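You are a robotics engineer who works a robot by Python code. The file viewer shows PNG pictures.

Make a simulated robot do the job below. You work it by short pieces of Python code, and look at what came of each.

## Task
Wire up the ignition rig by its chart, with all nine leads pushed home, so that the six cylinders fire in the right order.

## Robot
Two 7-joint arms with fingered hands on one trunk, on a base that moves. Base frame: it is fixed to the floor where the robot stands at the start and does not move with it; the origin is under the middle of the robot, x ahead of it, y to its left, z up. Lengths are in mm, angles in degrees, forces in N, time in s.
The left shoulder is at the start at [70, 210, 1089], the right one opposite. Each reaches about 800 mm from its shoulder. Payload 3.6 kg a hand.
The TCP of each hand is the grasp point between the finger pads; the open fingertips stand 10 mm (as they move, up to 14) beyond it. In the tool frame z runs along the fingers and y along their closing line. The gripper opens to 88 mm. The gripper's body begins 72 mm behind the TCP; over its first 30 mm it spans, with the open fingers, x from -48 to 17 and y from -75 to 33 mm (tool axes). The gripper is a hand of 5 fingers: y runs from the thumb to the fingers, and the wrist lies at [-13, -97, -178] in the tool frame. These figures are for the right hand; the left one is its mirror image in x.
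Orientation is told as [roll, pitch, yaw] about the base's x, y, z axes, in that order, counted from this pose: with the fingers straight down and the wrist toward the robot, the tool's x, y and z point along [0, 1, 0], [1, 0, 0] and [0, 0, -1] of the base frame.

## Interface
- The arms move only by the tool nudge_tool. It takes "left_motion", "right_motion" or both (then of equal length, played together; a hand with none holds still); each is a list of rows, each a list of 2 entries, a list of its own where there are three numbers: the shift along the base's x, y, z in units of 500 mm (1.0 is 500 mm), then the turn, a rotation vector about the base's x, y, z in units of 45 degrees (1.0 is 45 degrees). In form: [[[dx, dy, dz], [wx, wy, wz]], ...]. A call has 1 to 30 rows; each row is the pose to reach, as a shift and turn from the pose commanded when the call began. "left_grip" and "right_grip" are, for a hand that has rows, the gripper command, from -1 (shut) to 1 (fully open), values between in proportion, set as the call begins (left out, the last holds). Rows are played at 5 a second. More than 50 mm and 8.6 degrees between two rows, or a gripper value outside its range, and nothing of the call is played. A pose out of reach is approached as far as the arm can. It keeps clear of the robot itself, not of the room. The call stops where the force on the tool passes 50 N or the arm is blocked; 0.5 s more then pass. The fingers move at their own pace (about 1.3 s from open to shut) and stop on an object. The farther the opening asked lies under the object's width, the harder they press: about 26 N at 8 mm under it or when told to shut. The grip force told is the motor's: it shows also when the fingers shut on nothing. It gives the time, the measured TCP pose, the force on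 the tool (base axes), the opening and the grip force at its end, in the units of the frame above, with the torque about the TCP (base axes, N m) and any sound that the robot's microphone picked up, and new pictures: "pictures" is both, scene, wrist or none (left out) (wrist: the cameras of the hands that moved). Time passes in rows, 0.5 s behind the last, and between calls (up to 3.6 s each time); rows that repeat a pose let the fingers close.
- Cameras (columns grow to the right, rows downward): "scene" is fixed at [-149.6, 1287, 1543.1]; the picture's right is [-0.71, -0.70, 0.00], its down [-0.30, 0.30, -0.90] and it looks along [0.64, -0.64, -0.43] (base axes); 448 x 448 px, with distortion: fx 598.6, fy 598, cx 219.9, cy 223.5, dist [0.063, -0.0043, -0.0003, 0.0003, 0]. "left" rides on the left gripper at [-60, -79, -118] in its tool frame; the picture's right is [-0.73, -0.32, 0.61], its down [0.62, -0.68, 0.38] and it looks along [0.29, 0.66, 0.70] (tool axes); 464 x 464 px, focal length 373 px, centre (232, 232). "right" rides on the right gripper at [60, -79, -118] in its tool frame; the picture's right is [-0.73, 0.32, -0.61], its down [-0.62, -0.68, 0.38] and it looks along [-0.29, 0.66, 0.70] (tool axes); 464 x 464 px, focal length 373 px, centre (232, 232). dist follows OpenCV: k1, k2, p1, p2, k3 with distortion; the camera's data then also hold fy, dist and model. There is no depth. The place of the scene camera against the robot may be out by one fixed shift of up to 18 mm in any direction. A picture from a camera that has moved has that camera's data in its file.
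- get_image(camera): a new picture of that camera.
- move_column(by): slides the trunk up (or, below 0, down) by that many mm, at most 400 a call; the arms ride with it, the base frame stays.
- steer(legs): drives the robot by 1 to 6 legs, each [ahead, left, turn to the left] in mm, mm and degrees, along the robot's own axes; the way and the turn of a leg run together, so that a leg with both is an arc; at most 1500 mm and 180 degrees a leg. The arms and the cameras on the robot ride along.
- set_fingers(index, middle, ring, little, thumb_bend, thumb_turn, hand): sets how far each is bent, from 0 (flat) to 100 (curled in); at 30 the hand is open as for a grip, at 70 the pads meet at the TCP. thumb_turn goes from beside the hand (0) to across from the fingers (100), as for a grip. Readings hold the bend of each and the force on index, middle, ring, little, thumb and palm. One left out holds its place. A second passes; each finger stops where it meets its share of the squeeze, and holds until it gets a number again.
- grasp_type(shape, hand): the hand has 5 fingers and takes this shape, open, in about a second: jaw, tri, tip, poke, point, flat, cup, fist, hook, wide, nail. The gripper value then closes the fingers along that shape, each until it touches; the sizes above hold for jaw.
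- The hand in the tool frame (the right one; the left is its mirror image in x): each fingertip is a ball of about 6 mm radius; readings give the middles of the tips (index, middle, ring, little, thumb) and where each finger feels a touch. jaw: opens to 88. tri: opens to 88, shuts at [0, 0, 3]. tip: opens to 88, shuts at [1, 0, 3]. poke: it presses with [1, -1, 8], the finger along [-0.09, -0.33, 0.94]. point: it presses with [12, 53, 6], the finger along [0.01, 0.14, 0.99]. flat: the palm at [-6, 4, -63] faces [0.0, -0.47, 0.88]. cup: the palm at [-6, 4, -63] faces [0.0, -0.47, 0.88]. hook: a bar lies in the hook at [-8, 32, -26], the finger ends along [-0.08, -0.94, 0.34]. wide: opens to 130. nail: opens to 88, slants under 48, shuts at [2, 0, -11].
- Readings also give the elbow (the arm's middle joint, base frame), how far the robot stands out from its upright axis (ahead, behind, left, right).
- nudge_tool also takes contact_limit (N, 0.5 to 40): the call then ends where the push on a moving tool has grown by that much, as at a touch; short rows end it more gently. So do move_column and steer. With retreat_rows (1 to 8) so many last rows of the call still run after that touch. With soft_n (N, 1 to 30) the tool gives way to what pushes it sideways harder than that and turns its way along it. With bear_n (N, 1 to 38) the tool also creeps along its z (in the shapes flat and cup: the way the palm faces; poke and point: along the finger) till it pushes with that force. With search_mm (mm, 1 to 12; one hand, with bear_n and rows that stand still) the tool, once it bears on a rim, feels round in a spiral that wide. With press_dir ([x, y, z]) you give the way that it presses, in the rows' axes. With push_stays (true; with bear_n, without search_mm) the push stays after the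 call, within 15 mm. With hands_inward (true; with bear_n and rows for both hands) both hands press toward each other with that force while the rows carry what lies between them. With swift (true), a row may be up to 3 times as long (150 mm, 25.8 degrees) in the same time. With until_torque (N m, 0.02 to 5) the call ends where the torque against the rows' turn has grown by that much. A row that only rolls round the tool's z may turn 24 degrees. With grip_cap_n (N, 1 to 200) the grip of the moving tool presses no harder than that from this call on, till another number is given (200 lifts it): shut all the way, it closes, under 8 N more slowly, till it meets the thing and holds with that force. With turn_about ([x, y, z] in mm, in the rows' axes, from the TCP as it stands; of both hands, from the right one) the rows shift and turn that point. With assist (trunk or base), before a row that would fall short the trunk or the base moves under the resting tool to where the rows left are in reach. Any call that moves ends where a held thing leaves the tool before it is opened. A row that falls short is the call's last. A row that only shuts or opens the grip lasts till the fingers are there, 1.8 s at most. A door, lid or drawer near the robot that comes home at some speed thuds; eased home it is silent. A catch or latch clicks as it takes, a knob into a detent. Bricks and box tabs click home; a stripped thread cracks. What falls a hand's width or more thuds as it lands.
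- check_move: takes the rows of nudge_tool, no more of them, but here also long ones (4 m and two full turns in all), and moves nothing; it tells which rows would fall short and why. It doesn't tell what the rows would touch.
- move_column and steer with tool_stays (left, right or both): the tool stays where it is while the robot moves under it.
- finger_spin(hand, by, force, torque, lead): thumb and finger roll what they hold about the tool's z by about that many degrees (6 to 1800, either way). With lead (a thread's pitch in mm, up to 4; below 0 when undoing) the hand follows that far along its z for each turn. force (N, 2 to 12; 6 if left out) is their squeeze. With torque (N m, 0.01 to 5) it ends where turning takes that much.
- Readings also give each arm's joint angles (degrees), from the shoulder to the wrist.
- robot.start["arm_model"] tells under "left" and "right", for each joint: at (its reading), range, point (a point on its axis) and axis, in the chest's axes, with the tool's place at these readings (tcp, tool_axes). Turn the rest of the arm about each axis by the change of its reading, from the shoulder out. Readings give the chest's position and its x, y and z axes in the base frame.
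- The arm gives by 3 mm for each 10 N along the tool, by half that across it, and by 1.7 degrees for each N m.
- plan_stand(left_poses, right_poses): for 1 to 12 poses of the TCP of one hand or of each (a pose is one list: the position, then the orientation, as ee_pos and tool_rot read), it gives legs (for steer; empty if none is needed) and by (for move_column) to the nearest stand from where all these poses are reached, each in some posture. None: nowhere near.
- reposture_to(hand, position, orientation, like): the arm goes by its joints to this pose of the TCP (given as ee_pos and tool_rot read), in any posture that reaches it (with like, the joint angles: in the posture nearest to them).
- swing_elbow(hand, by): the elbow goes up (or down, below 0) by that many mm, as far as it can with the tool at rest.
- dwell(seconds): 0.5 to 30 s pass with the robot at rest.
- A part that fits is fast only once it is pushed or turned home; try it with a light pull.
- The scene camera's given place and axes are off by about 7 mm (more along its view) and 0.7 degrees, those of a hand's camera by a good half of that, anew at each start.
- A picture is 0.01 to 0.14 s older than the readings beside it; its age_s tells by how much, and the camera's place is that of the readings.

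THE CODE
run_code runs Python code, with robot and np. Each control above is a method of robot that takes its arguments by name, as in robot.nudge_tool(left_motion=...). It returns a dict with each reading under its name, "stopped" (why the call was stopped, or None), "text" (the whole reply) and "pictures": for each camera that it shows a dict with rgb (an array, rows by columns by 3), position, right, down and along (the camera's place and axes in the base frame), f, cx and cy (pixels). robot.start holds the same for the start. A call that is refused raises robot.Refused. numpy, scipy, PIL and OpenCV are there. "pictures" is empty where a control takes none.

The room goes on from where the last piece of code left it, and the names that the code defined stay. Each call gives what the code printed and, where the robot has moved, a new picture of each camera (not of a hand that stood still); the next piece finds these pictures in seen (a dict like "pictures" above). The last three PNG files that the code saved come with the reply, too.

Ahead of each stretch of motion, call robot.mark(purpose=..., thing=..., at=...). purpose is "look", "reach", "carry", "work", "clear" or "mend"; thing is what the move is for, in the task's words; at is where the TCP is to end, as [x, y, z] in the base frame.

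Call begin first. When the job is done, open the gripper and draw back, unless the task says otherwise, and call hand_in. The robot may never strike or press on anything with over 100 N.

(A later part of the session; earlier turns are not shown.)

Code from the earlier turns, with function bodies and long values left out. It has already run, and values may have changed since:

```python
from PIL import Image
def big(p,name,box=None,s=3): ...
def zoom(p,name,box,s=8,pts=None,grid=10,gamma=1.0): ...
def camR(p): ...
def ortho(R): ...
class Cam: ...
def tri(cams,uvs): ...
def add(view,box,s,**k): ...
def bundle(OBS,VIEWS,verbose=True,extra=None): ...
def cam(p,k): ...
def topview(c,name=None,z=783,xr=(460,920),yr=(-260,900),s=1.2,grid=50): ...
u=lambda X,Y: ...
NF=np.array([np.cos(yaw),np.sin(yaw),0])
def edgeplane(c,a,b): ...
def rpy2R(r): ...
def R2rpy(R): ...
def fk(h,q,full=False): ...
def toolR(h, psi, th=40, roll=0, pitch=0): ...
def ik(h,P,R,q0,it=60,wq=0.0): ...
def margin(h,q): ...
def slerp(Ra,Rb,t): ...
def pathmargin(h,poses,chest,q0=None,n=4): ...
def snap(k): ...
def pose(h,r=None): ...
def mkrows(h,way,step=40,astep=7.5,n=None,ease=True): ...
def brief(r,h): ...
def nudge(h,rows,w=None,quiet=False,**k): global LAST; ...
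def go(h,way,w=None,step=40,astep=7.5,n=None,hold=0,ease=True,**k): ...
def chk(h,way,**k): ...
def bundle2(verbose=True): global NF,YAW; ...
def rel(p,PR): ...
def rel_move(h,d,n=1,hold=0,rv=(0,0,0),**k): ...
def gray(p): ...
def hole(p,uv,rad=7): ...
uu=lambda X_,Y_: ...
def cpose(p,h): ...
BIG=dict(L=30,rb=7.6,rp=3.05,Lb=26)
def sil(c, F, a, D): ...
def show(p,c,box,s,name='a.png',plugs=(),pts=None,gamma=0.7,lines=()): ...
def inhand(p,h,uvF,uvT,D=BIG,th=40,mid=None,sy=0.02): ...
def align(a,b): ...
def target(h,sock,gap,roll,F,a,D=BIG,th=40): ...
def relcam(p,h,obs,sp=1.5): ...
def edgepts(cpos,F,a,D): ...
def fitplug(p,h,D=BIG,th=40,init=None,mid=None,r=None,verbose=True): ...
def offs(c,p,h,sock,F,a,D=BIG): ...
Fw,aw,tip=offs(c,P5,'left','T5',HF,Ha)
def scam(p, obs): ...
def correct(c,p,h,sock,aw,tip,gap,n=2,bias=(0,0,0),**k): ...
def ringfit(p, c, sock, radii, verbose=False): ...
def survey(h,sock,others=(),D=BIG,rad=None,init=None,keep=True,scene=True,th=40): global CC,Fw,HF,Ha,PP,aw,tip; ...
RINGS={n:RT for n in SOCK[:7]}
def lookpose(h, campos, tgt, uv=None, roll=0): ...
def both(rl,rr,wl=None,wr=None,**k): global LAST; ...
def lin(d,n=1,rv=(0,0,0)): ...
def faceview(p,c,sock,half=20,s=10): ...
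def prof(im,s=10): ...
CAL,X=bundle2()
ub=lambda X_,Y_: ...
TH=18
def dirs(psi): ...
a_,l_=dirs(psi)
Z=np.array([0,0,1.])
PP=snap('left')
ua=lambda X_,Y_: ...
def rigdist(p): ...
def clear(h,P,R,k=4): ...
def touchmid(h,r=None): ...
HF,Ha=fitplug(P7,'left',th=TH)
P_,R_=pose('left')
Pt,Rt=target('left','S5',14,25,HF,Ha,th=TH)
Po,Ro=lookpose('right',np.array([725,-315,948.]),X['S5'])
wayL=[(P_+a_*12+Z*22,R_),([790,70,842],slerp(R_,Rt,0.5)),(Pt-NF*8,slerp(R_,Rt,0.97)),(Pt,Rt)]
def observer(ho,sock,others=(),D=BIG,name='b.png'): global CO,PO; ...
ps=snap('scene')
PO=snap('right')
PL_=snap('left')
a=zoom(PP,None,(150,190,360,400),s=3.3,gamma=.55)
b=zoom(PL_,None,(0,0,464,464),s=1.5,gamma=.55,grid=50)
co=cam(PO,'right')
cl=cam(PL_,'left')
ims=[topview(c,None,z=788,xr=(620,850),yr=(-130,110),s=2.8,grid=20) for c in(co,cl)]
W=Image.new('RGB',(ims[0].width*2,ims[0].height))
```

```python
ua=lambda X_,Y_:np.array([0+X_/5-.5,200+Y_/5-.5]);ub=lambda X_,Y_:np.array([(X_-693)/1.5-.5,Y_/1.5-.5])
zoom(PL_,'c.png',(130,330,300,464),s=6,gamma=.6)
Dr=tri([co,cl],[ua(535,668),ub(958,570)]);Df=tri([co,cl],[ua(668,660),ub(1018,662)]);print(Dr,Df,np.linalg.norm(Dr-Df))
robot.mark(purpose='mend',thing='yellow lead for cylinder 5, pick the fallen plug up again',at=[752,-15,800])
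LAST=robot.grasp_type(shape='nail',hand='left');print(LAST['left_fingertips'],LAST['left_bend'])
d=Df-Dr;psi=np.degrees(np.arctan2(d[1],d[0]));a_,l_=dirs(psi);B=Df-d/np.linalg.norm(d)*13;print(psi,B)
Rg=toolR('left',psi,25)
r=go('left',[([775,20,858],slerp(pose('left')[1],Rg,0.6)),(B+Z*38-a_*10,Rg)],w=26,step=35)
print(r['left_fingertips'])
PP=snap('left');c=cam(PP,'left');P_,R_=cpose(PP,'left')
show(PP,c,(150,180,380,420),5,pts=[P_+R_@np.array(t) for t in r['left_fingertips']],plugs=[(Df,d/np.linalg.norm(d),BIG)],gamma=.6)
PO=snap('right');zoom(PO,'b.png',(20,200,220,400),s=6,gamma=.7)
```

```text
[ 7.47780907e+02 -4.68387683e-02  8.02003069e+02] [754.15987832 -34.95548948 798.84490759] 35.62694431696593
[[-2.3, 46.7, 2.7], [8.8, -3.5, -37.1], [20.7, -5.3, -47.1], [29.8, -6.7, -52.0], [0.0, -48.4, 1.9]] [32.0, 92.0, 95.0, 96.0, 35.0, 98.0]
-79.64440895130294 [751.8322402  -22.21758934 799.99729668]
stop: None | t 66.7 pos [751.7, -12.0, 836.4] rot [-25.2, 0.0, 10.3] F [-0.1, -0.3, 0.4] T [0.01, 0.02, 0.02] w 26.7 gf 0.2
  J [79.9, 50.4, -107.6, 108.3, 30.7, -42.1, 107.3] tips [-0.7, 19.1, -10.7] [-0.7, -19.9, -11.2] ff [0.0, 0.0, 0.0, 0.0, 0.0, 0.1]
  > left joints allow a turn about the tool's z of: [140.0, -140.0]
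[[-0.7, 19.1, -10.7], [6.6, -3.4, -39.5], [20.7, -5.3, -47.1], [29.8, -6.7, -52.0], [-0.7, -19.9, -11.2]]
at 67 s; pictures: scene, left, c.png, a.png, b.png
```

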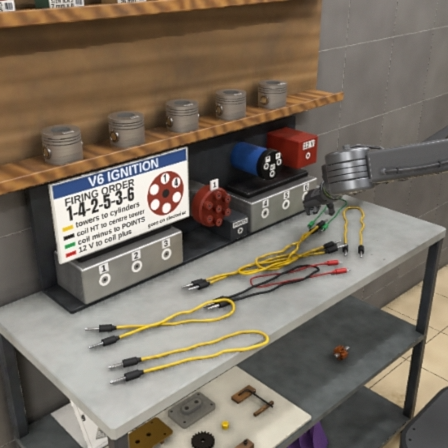

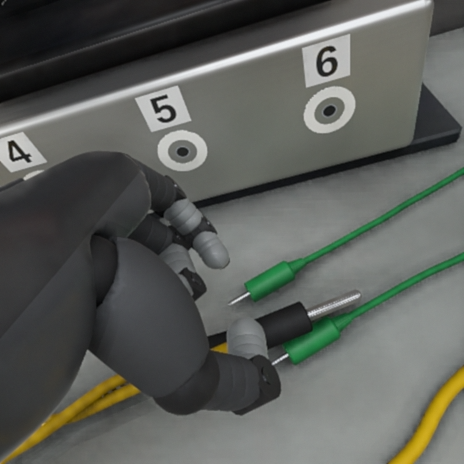

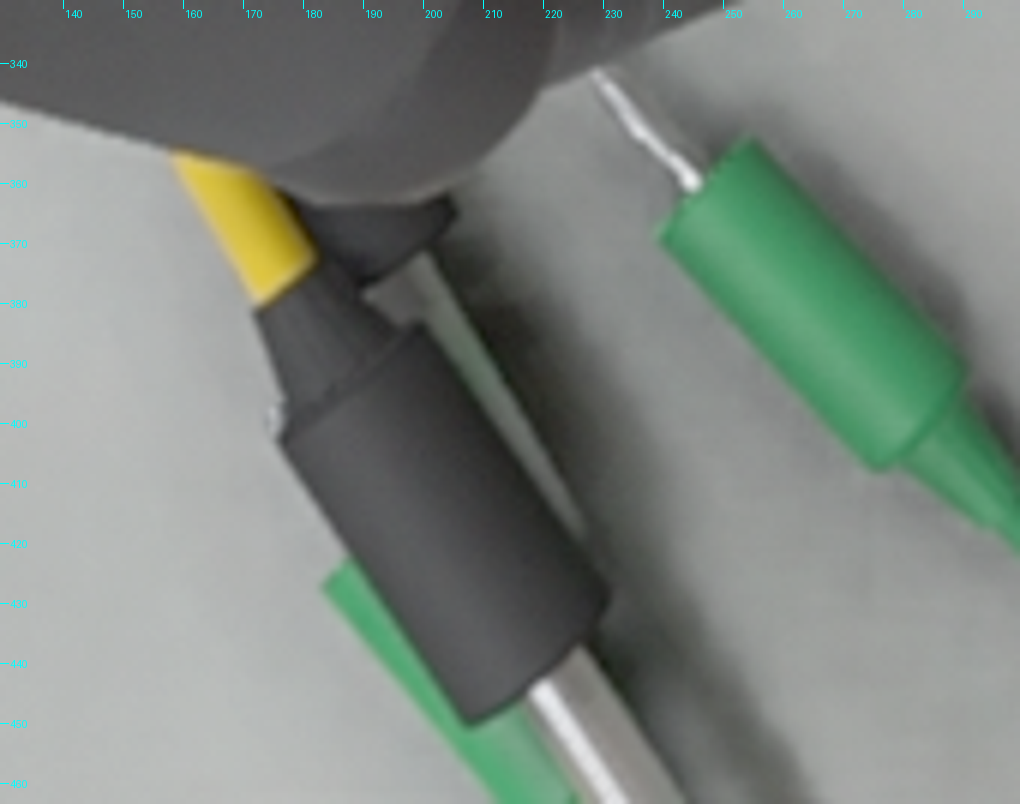

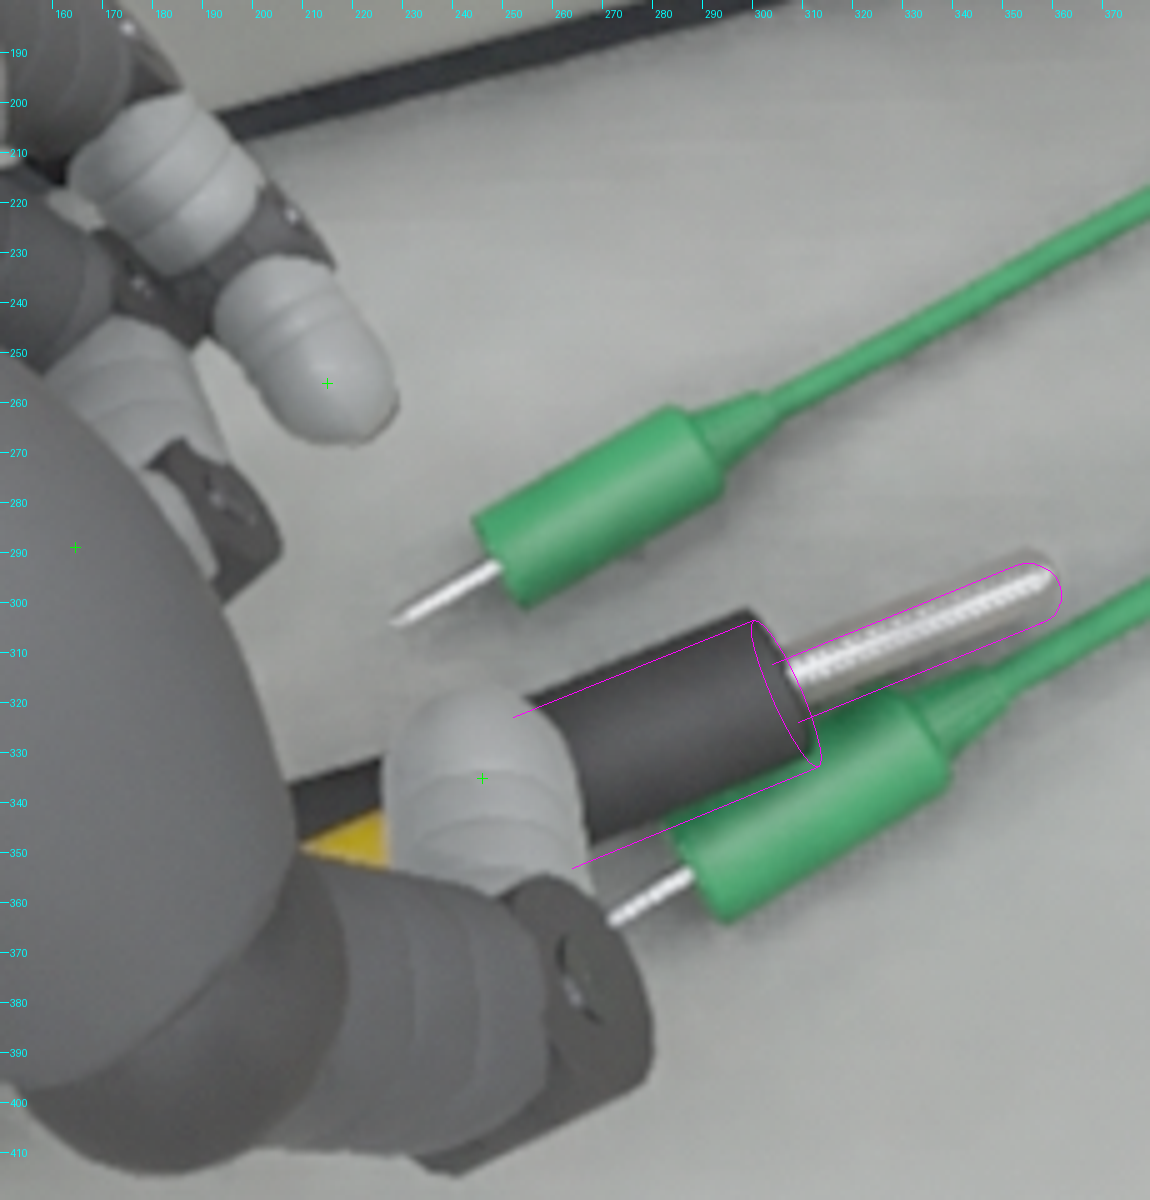

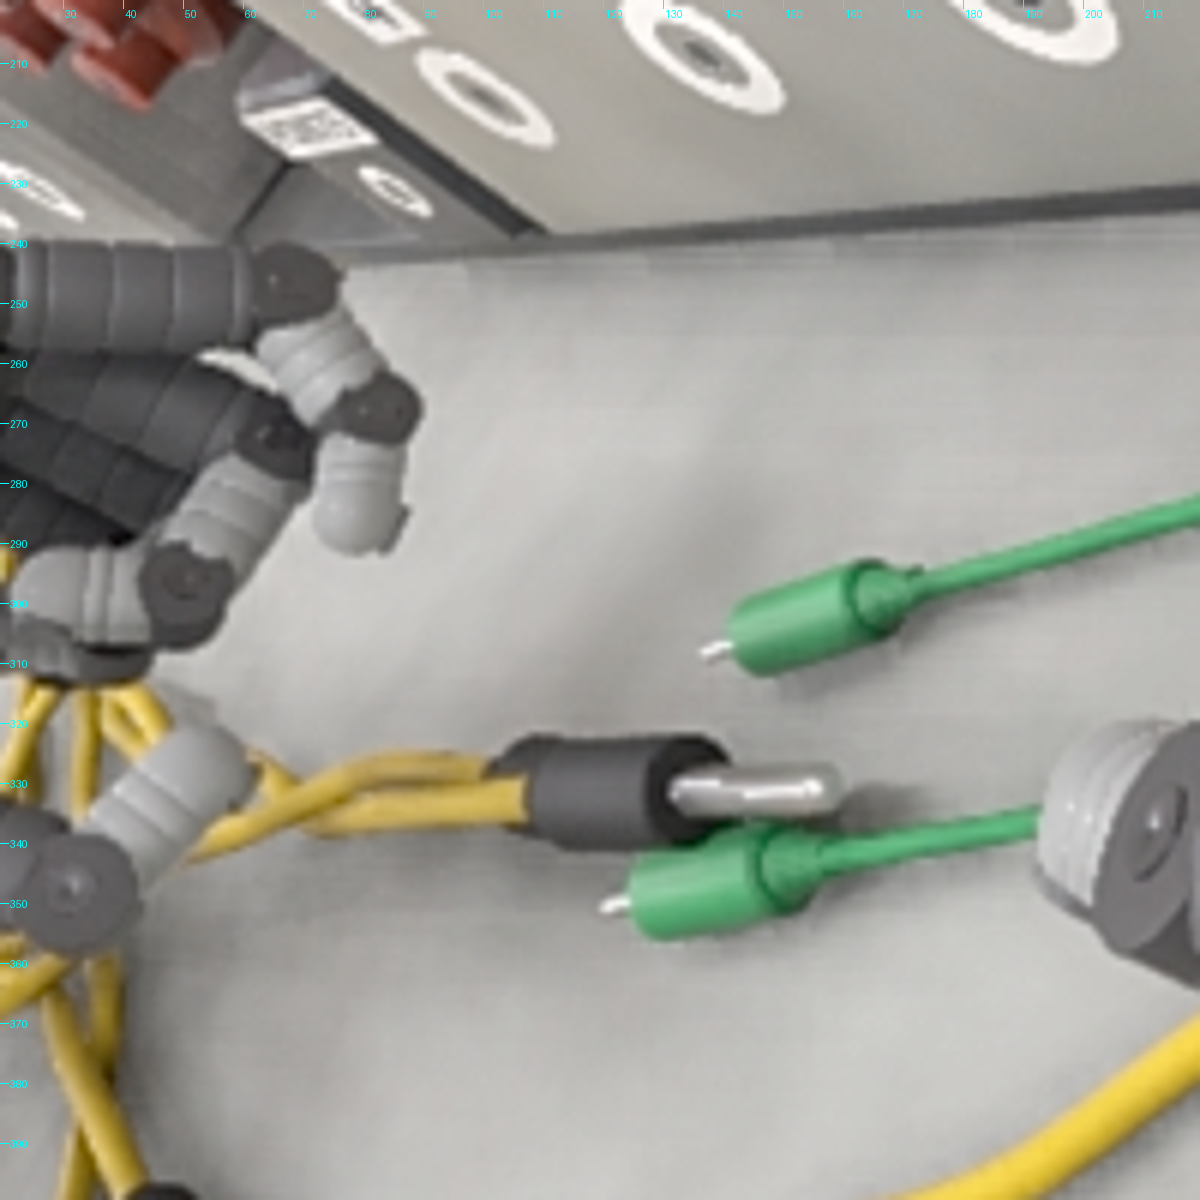

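```python
B=B+l_*0.6
Pg=B-Rg@[-0.7,0,-11]
def cgo(h,way,p=None,**k):
    # like go, but counts from the pose that the hand's camera reports
    Pc,Rc=cpose(p or snap(h),h);Pm,Rm=pose(h);off=(Pm-Pc)
    return go(h,[(np.array(w[0])+off,w[1]) for w in way],**k)
r=cgo('left',[(Pg+Z*14,Rg),(Pg,Rg)],step=10,quiet=True)
r=rel_move('left',[0,0,0],n=1,hold=2,w=0,grip_cap_n=6)
P8=snap('left');PO8=snap('right')
r=rel_move('left',[0,0,12],n=2)
pics=[P8];pos=[PO8]
for i in range(3):
    LAST=r=robot.dwell(seconds=1.5);pics.append(snap('left'));pos.append(snap('right'))
    print(r['time_s'],r.get('left_touch'),r['left_fingertips'][0],r['left_fingertips'][4],r['left_finger forces'],r['left_gripper_width'])
def strip(ps,box,s,name,cols=2,gamma=.6):
    ims=[zoom(p,None,box,s,gamma=gamma) for p in ps];w,h=ims[0].size;W=Image.new('RGB',(w*cols,h*((len(ims)+cols-1)//cols)))
    for i,m in enumerate(ims): W.paste(m,(w*(i%cols),h*(i//cols)))
    W.save(name)
strip(pics,(180,230,350,360),4,'a.png');strip(pos,(50,260,180,370),5,'b.png')
```

```text
stop: None | t 70.8 pos [754.4, -27.8, 789.4] rot [-25.0, 0.0, 10.2] F [0.7, 0.1, 0.7] T [-0.03, 0.01, 0.02] w 0.0 gf 6.8
  J [72.3, 44.9, -106.8, 101.1, 22.7, -40.2, 112.0] tips [-3.6, 4.3, -11.7] [-1.8, -5.1, -12.4] ff [0.1, 0.0, 0.1, 0.0, 0.1, 0.0]
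  > left joints allow a turn about the tool's z of: [140.0, -140.0]
stop: None | t 71.7 pos [752.1, -26.5, 801.9] rot [-25.0, -0.1, 10.2] F [0.3, 0.2, -0.3] T [0.02, -0.03, 0.01] w 0.0 gf 5.8
  J [73.7, 45.8, -106.6, 102.9, 24.4, -41.3, 111.0] tips [-3.3, 4.6, -10.9] [-1.8, -4.5, -12.2] ff [0.0, 0.0, 0.1, 0.0, 0.0, 0.0]
  > left joints allow a turn about the tool's z of: [140.0, -140.0]
73.2 None [-3.3, 4.6, -10.9] [-1.8, -4.5, -12.2] [0.1, 0.0, 0.0, 0.1, 0.0, 0.0] 0.0
74.7 None [-3.3, 4.6, -10.9] [-1.8, -4.5, -12.2] [0.0, 0.0, 0.0, 0.0, 0.0, 0.0] 0.0
76.2 None [-3.3, 4.6, -10.9] [-1.8, -4.5, -12.2] [0.1, 0.0, 0.1, 0.1, 0.0, 0.1] 0.0
at 76 s; pictures: scene, left, a.png, b.png
```

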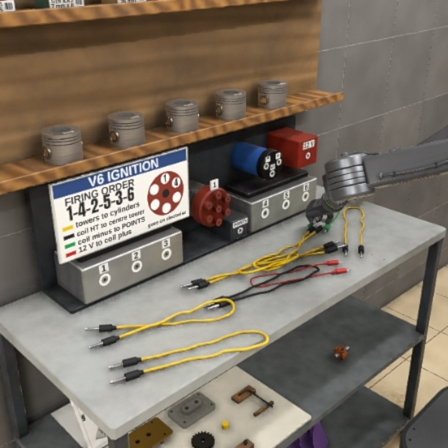

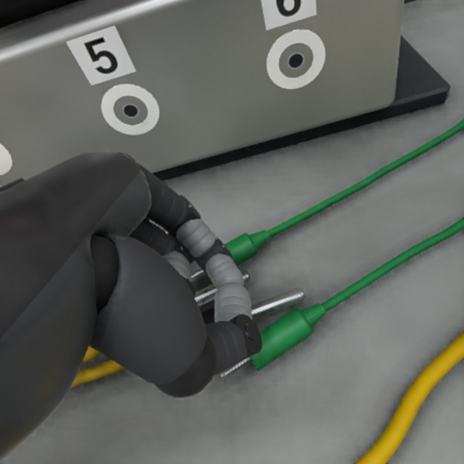

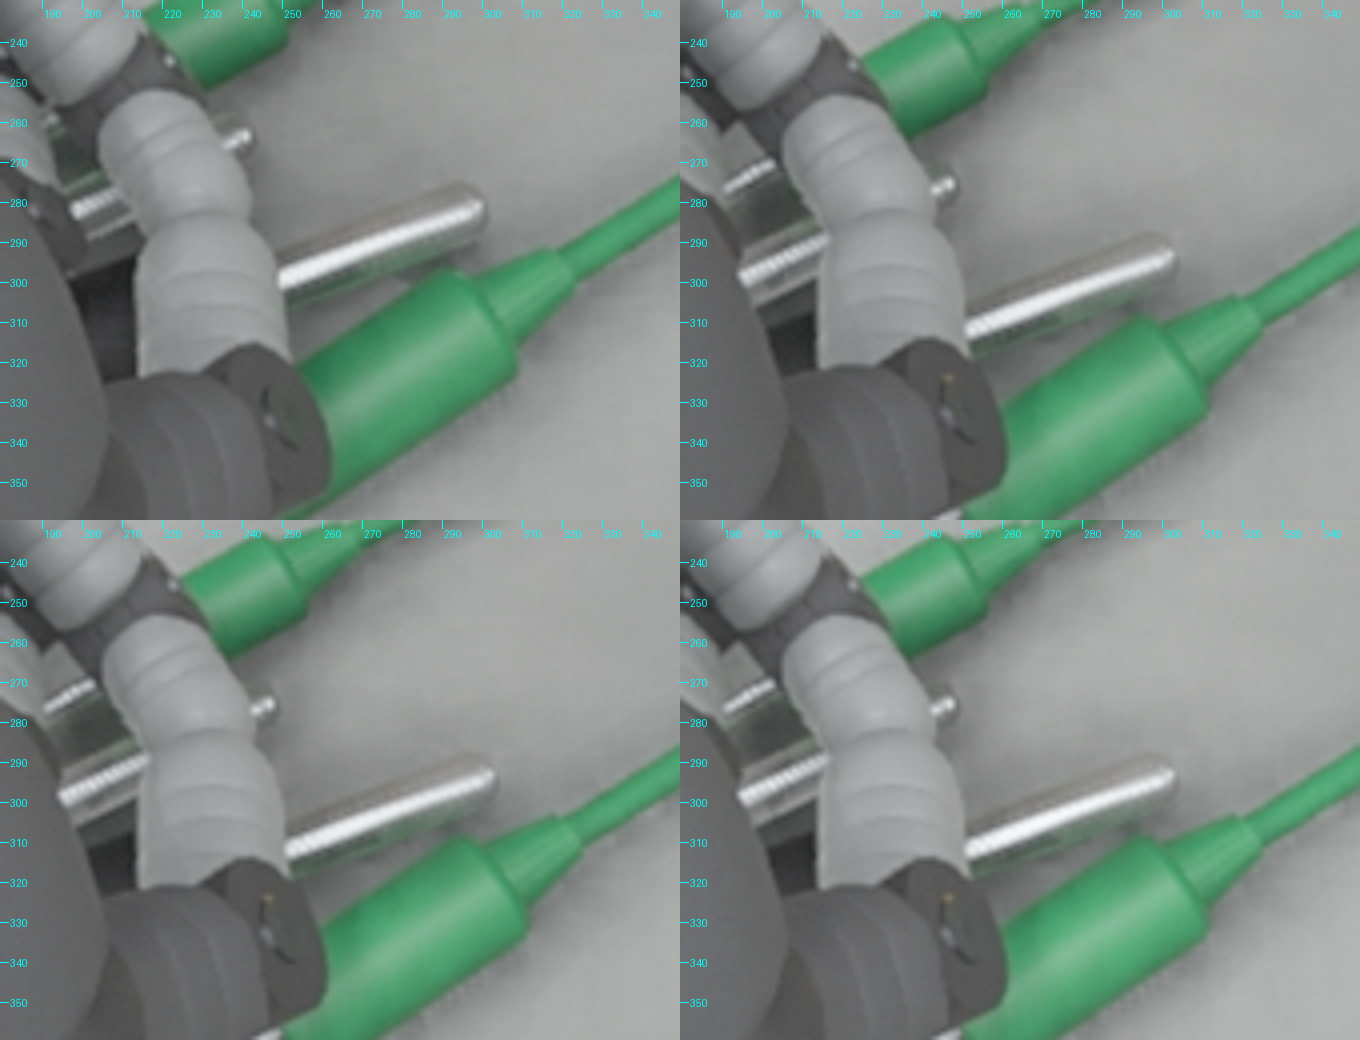

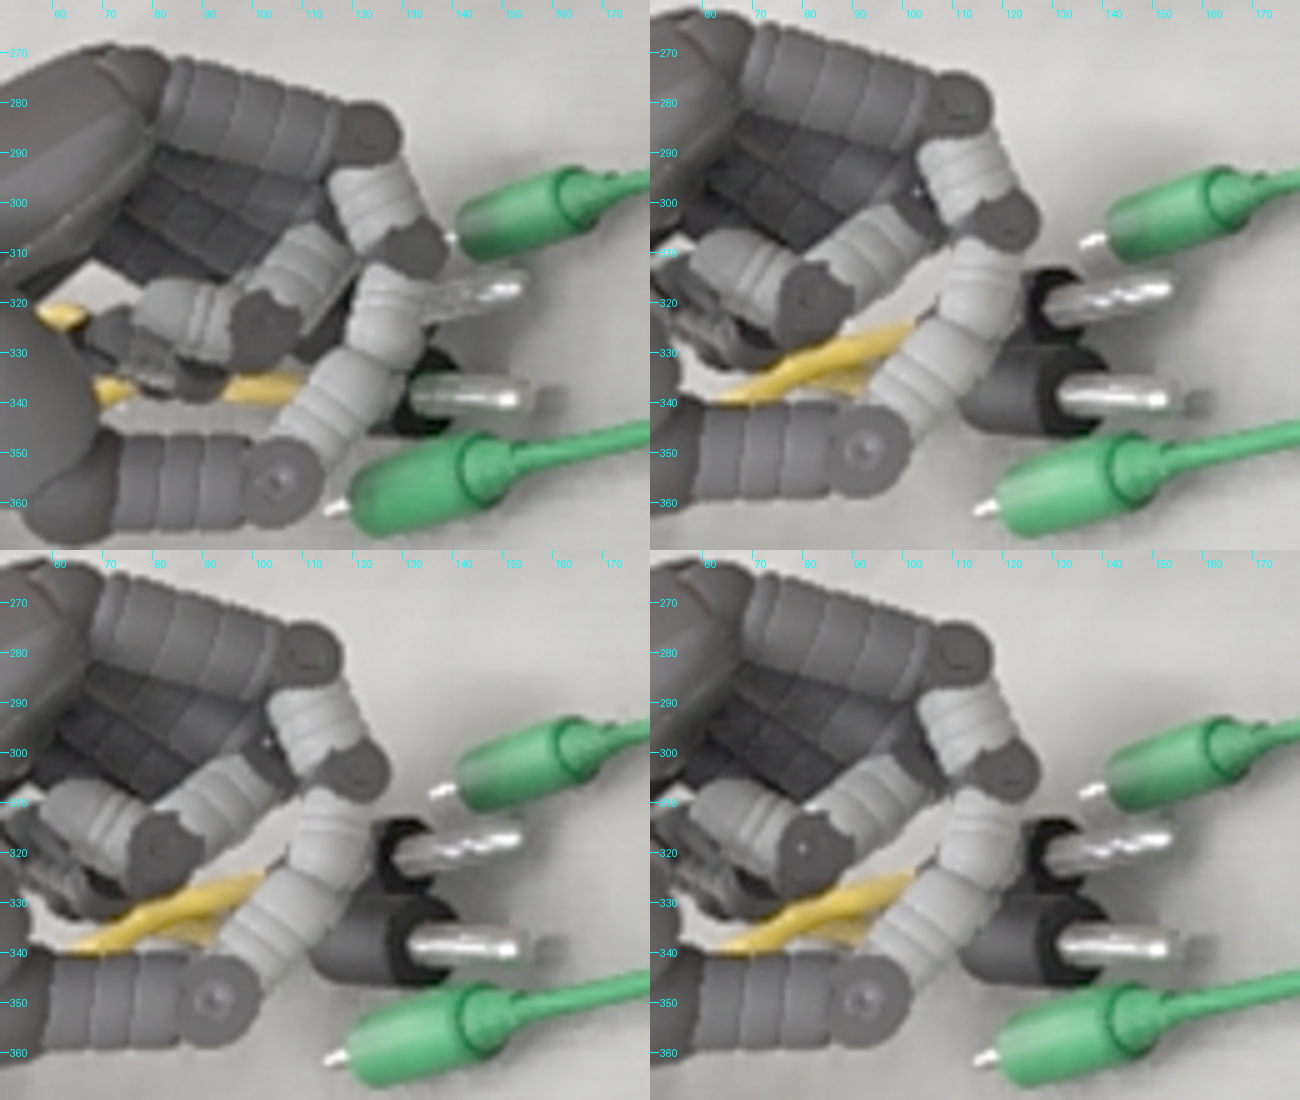

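```python
Rg=toolR('left',-80,40)
r=go('left',[([748,5,835],Rg)],step=25,quiet=True)
LAST=robot.grasp_type(shape='tip',hand='left')
PP=snap('left');PO=snap('right');cl=cam(PP,'left');co=cam(PO,'right')
ims=[topview(c,None,z=788,xr=(690,830),yr=(-90,60),s=4.6,grid=10) for c in(cl,co)]
W=Image.new('RGB',(ims[0].width*2,ims[0].height));W.paste(ims[0],(0,0));W.paste(ims[1],(ims[0].width,0));W.save('a.png')
```

```text
at 78 s; pictures: scene, left, a.png
```

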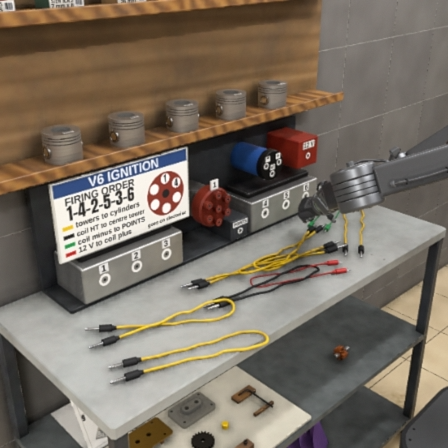

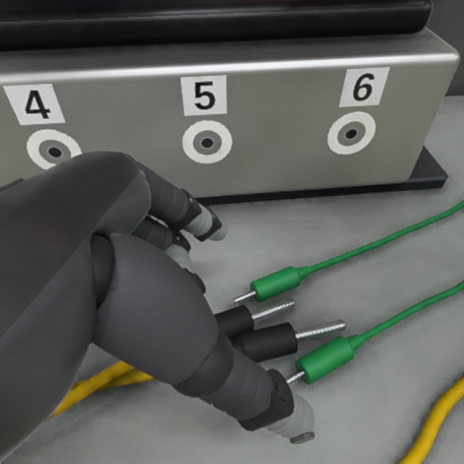

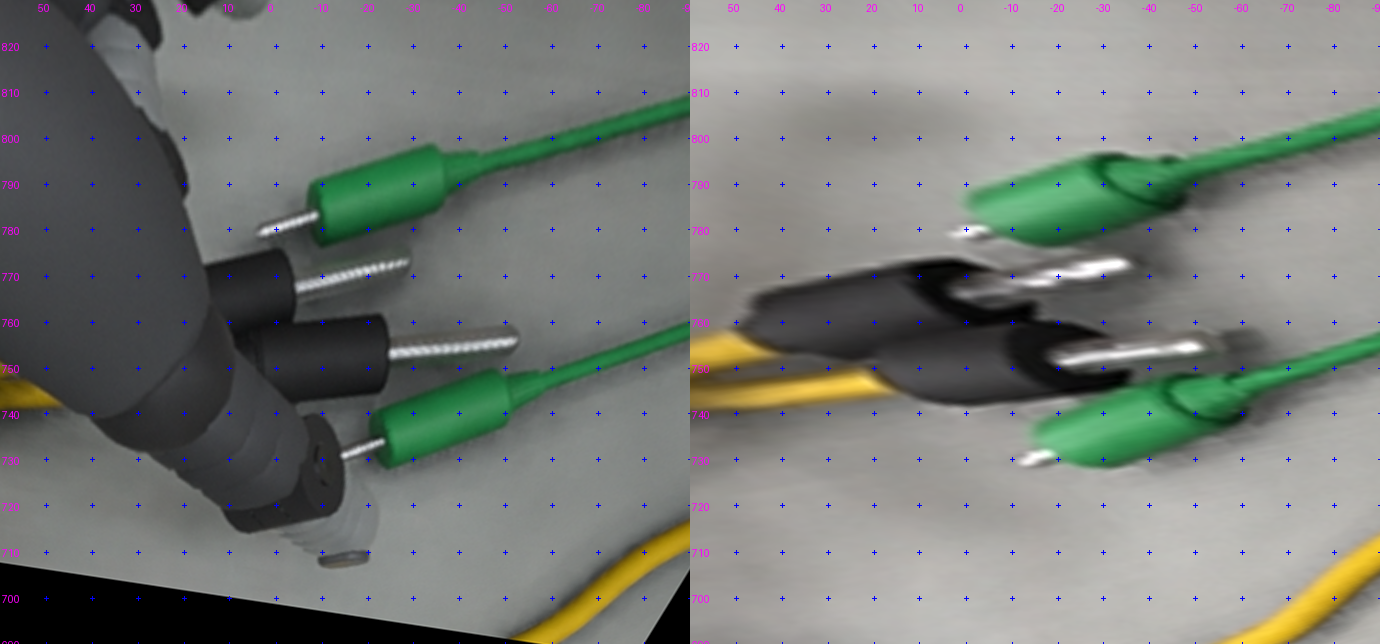

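```python
TH=30
Rg=toolR('left',-86,TH);a_,l_=dirs(-86)
def tcp_for(idx_xy,z,w,R): # TCP that puts the index ball at idx_xy
    o=R@np.array([0,w/2+6.7,3.6]);return np.array([idx_xy[0]-o[0],idx_xy[1]-o[1],z])
w=27
robot.mark(purpose='mend',thing='yellow lead for cylinder 5, push its plugs clear of the green ones',at=tcp_for((760,14),792,w,Rg).tolist())
r=cgo('left',[(tcp_for((767,-42),822,w,Rg),Rg)],w=w,step=12,hold=1,quiet=True)
r=cgo('left',[(tcp_for((767,-42),797,w,Rg),Rg),(tcp_for((764,-37),793,w,Rg),Rg),(tcp_for((762,-30),793,w,Rg),Rg),(tcp_for((760,14),793,w,Rg),Rg)],step=5,contact_limit=4)
def look2(h,xr,yr,s=4.4,z=788,name='a.png',grid=10):
    global PP,PO,cl,co
    ho='right' if h=='left' else 'left'
    PP=snap(h);PO=snap(ho);cl=cam(PP,h);co=cam(PO,ho)
    ims=[topview(c,None,z=z,xr=xr,yr=yr,s=s,grid=grid) for c in(cl,co)]
    W=Image.new('RGB',(ims[0].width*2,ims[0].height));W.paste(ims[0],(0,0));W.paste(ims[1],(ims[0].width,0));W.save(name)
look2('left',(690,830),(-70,80));print(cpose(PP,'left')[0])
```

```text
stop: None | t 84.7 pos [739.3, 12.5, 791.2] rot [-30.2, 0.0, 3.8] F [-0.4, -0.4, 1.6] T [0.01, -0.02, -0.02] w 26.9 gf 0.1
  J [73.4, 53.6, -109.8, 101.1, 23.6, -23.6, 106.8] tips [0.2, 19.3, 2.9] [0.4, -20.5, 3.1] ff [0.8, 0.0, 0.1, 0.0, 0.4, 0.0]
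  > left_touch: [[3.7, 27.6, -14.8], -, -, -, [4.9, -21.9, 10.1]]
  > left joints allow a turn about the tool's z of: [120.0, -150.0]
[738.74963773  12.10716933 791.35494455]
at 85 s; pictures: scene, left, a.png
```

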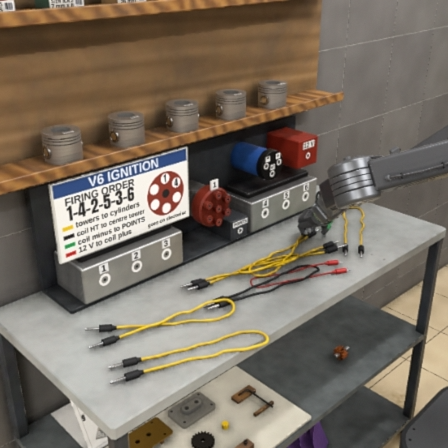

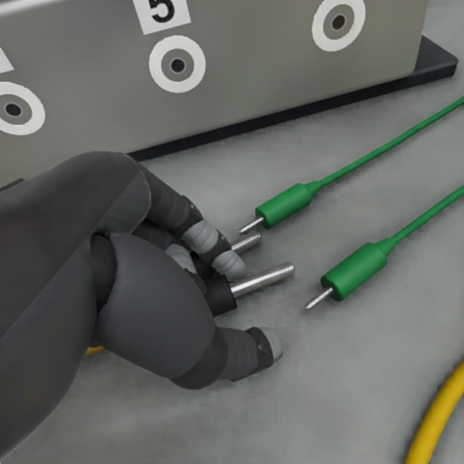

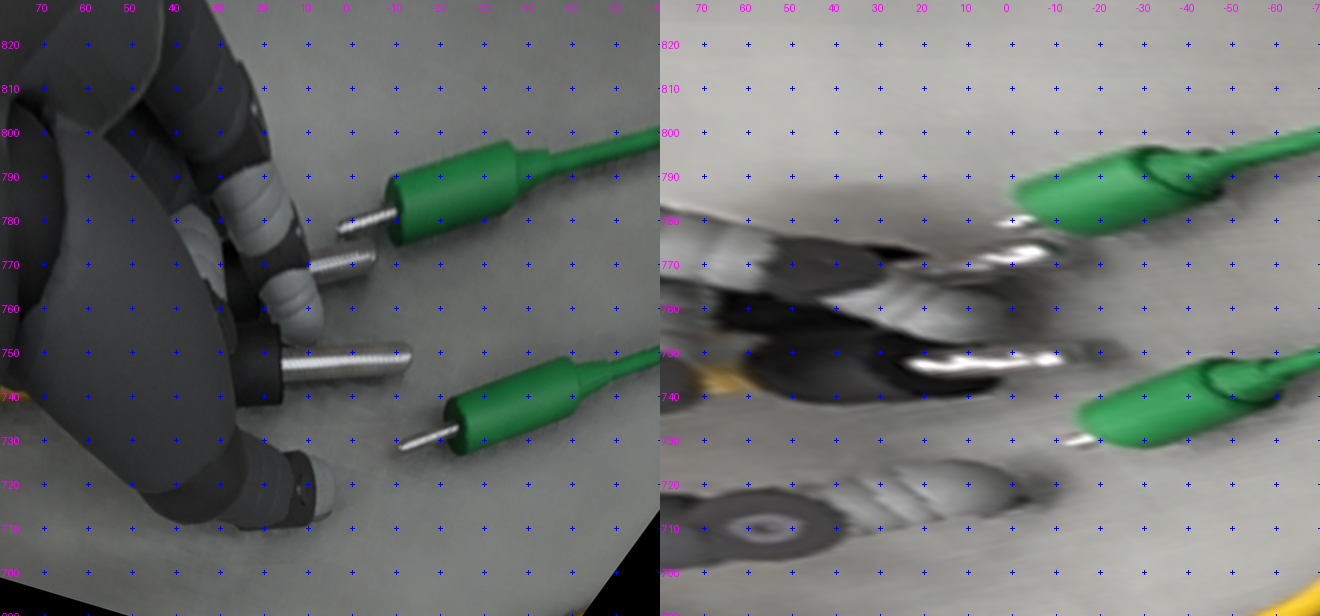

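```python
robot.mark(purpose='reach',thing='yellow lead, plug for cylinder 5',at=[745,32,791])
P_=pose('left')[0]
r=go('left',[(P_+l_*5+Z*0.6,None),(P_+l_*6-a_*6+Z*0.6,None),(P_+l_*5-a_*20+Z*0.6,None)],step=4,contact_limit=4)
look2('left',(690,830),(-50,100));print(cpose(PP,'left')[0])
zoom(PO,'b.png',(20,250,180,400),s=6,gamma=.7)
```

```text
stop: None | t 86.9 pos [744.9, 33.8, 790.4] rot [-30.2, -0.1, 3.8] F [-0.4, 0.2, 0.4] T [-0.01, 0.0, -0.02] w 26.2 gf 0.0
  J [75.0, 55.4, -111.6, 99.5, 26.3, -20.1, 104.0] tips [0.2, 19.3, 2.9] [0.4, -20.5, 3.1] ff [0.0, 0.0, 0.1, 0.0, 0.0, 0.1]
  > left joints allow a turn about the tool's z of: [110.0, -140.0]
[744.10099668  34.09704668 791.96322678]
at 87 s; pictures: scene, left, a.png, b.png
```

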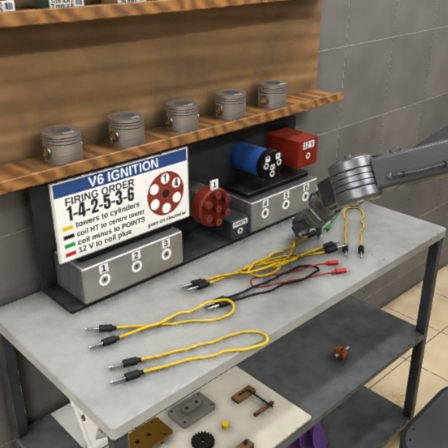

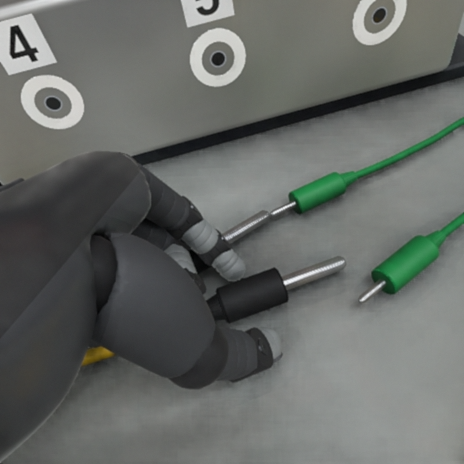

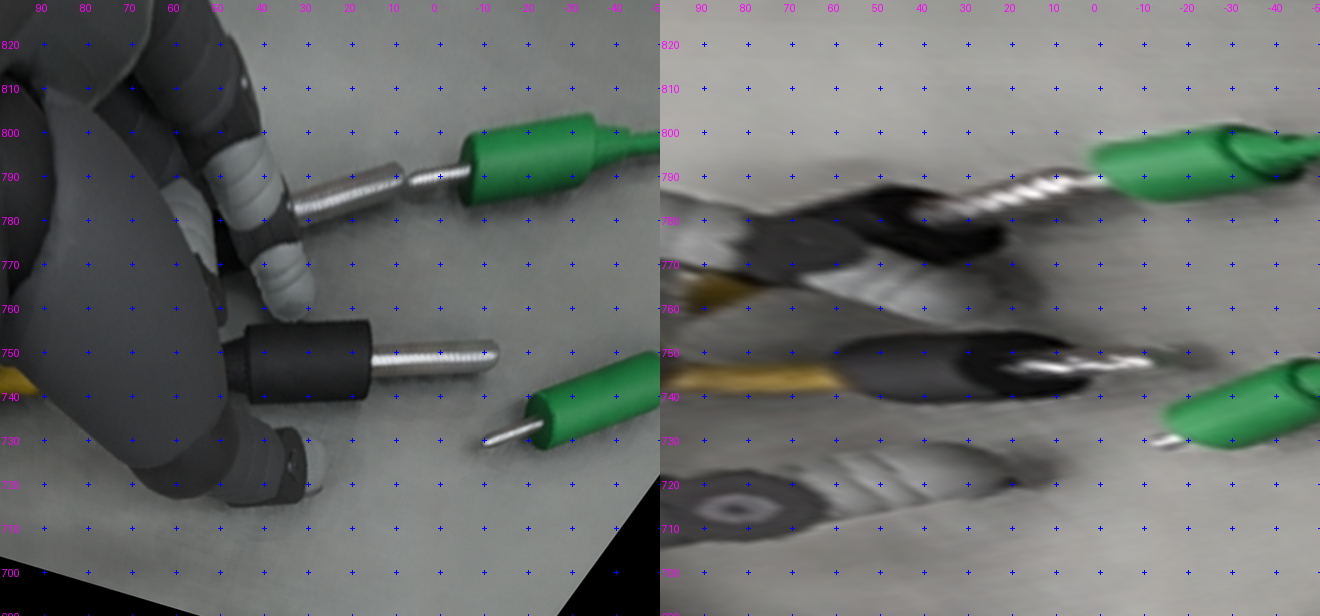

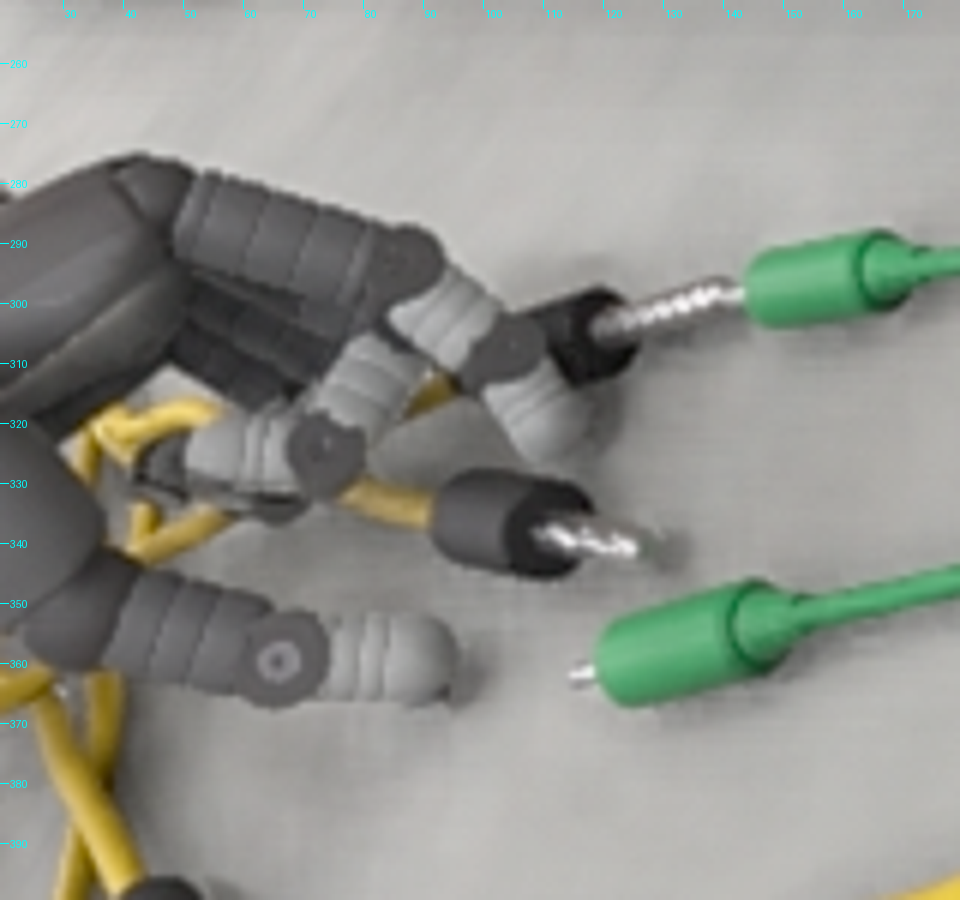

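```python
r=rel_move('left',[2.5,-2,-0.3],n=1,hold=2,w=0,grip_cap_n=10)
P8=snap('left');PO8=snap('right')
r=rel_move('left',[0,0,12],n=2)
pics=[P8];pos=[PO8]
for i in range(3):
    LAST=r=robot.dwell(seconds=1.5);pics.append(snap('left'));pos.append(snap('right'))
    print(r['time_s'],r.get('left_touch'),r['left_fingertips'][0],r['left_fingertips'][4],r['left_finger forces'],r['left_gripper_width'])
strip(pics,(200,240,360,350),4,'a.png');strip(pos,(50,280,160,370),6,'b.png')
```

```text
stop: None | t 88.1 pos [746.9, 33.5, 790.8] rot [-30.2, 0.0, 3.8] F [0.4, 0.7, 0.0] T [-0.01, 0.04, -0.01] w 12.0 gf 10.3
  J [75.1, 54.8, -111.7, 98.8, 26.7, -20.0, 103.9] tips [-1.9, 9.2, 3.0] [-0.5, -12.4, 2.0] ff [4.5, 0.1, 0.0, 0.1, 4.4, 0.0]
  > left_touch: [[-1.2, 6.3, 3.4], -, -, -, [0.4, -8.5, 1.6]]
  > left joints allow a turn about the tool's z of: [110.0, -140.0]
stop: None | t 89.2 pos [745.4, 32.9, 803.0] rot [-30.2, 0.0, 3.8] F [0.5, 0.4, -0.9] T [-0.02, 0.01, 0.02] w 9.9 gf 9.7
  J [77.4, 55.5, -112.7, 100.5, 28.9, -20.8, 102.7] tips [0.2, 11.2, 3.1] [-0.3, -12.0, 3.0] ff [8.9, 0.0, 0.0, 0.1, 8.8, 0.0]
  > left_touch: [[-0.3, 7.1, 3.1], -, -, -, [0.4, -6.7, 1.9]]
  > left joints allow a turn about the tool's z of: [110.0, -140.0]
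90.7 [[0.2, 7.2, 2.8], None, None, None, [-0.6, -7.7, 2.2]] [0.2, 11.2, 3.1] [-0.3, -12.0, 3.0] [8.9, 0.0, 0.0, 0.0, 8.8, 0.0] 9.9
92.2 [[0.2, 7.4, 3.0], None, None, None, [-0.4, -6.9, 2.4]] [0.2, 11.2, 3.1] [-0.3, -12.0, 3.0] [8.9, 0.0, 0.0, 0.0, 8.9, 0.0] 9.9
93.7 [[-0.2, 7.4, 2.6], None, None, None, [0.0, -6.8, 2.3]] [0.2, 11.2, 3.1] [-0.3, -12.0, 3.0] [9.0, 0.0, 0.0, 0.0, 8.9, 0.1] 9.9
at 94 s; pictures: scene, left, a.png, b.png
```

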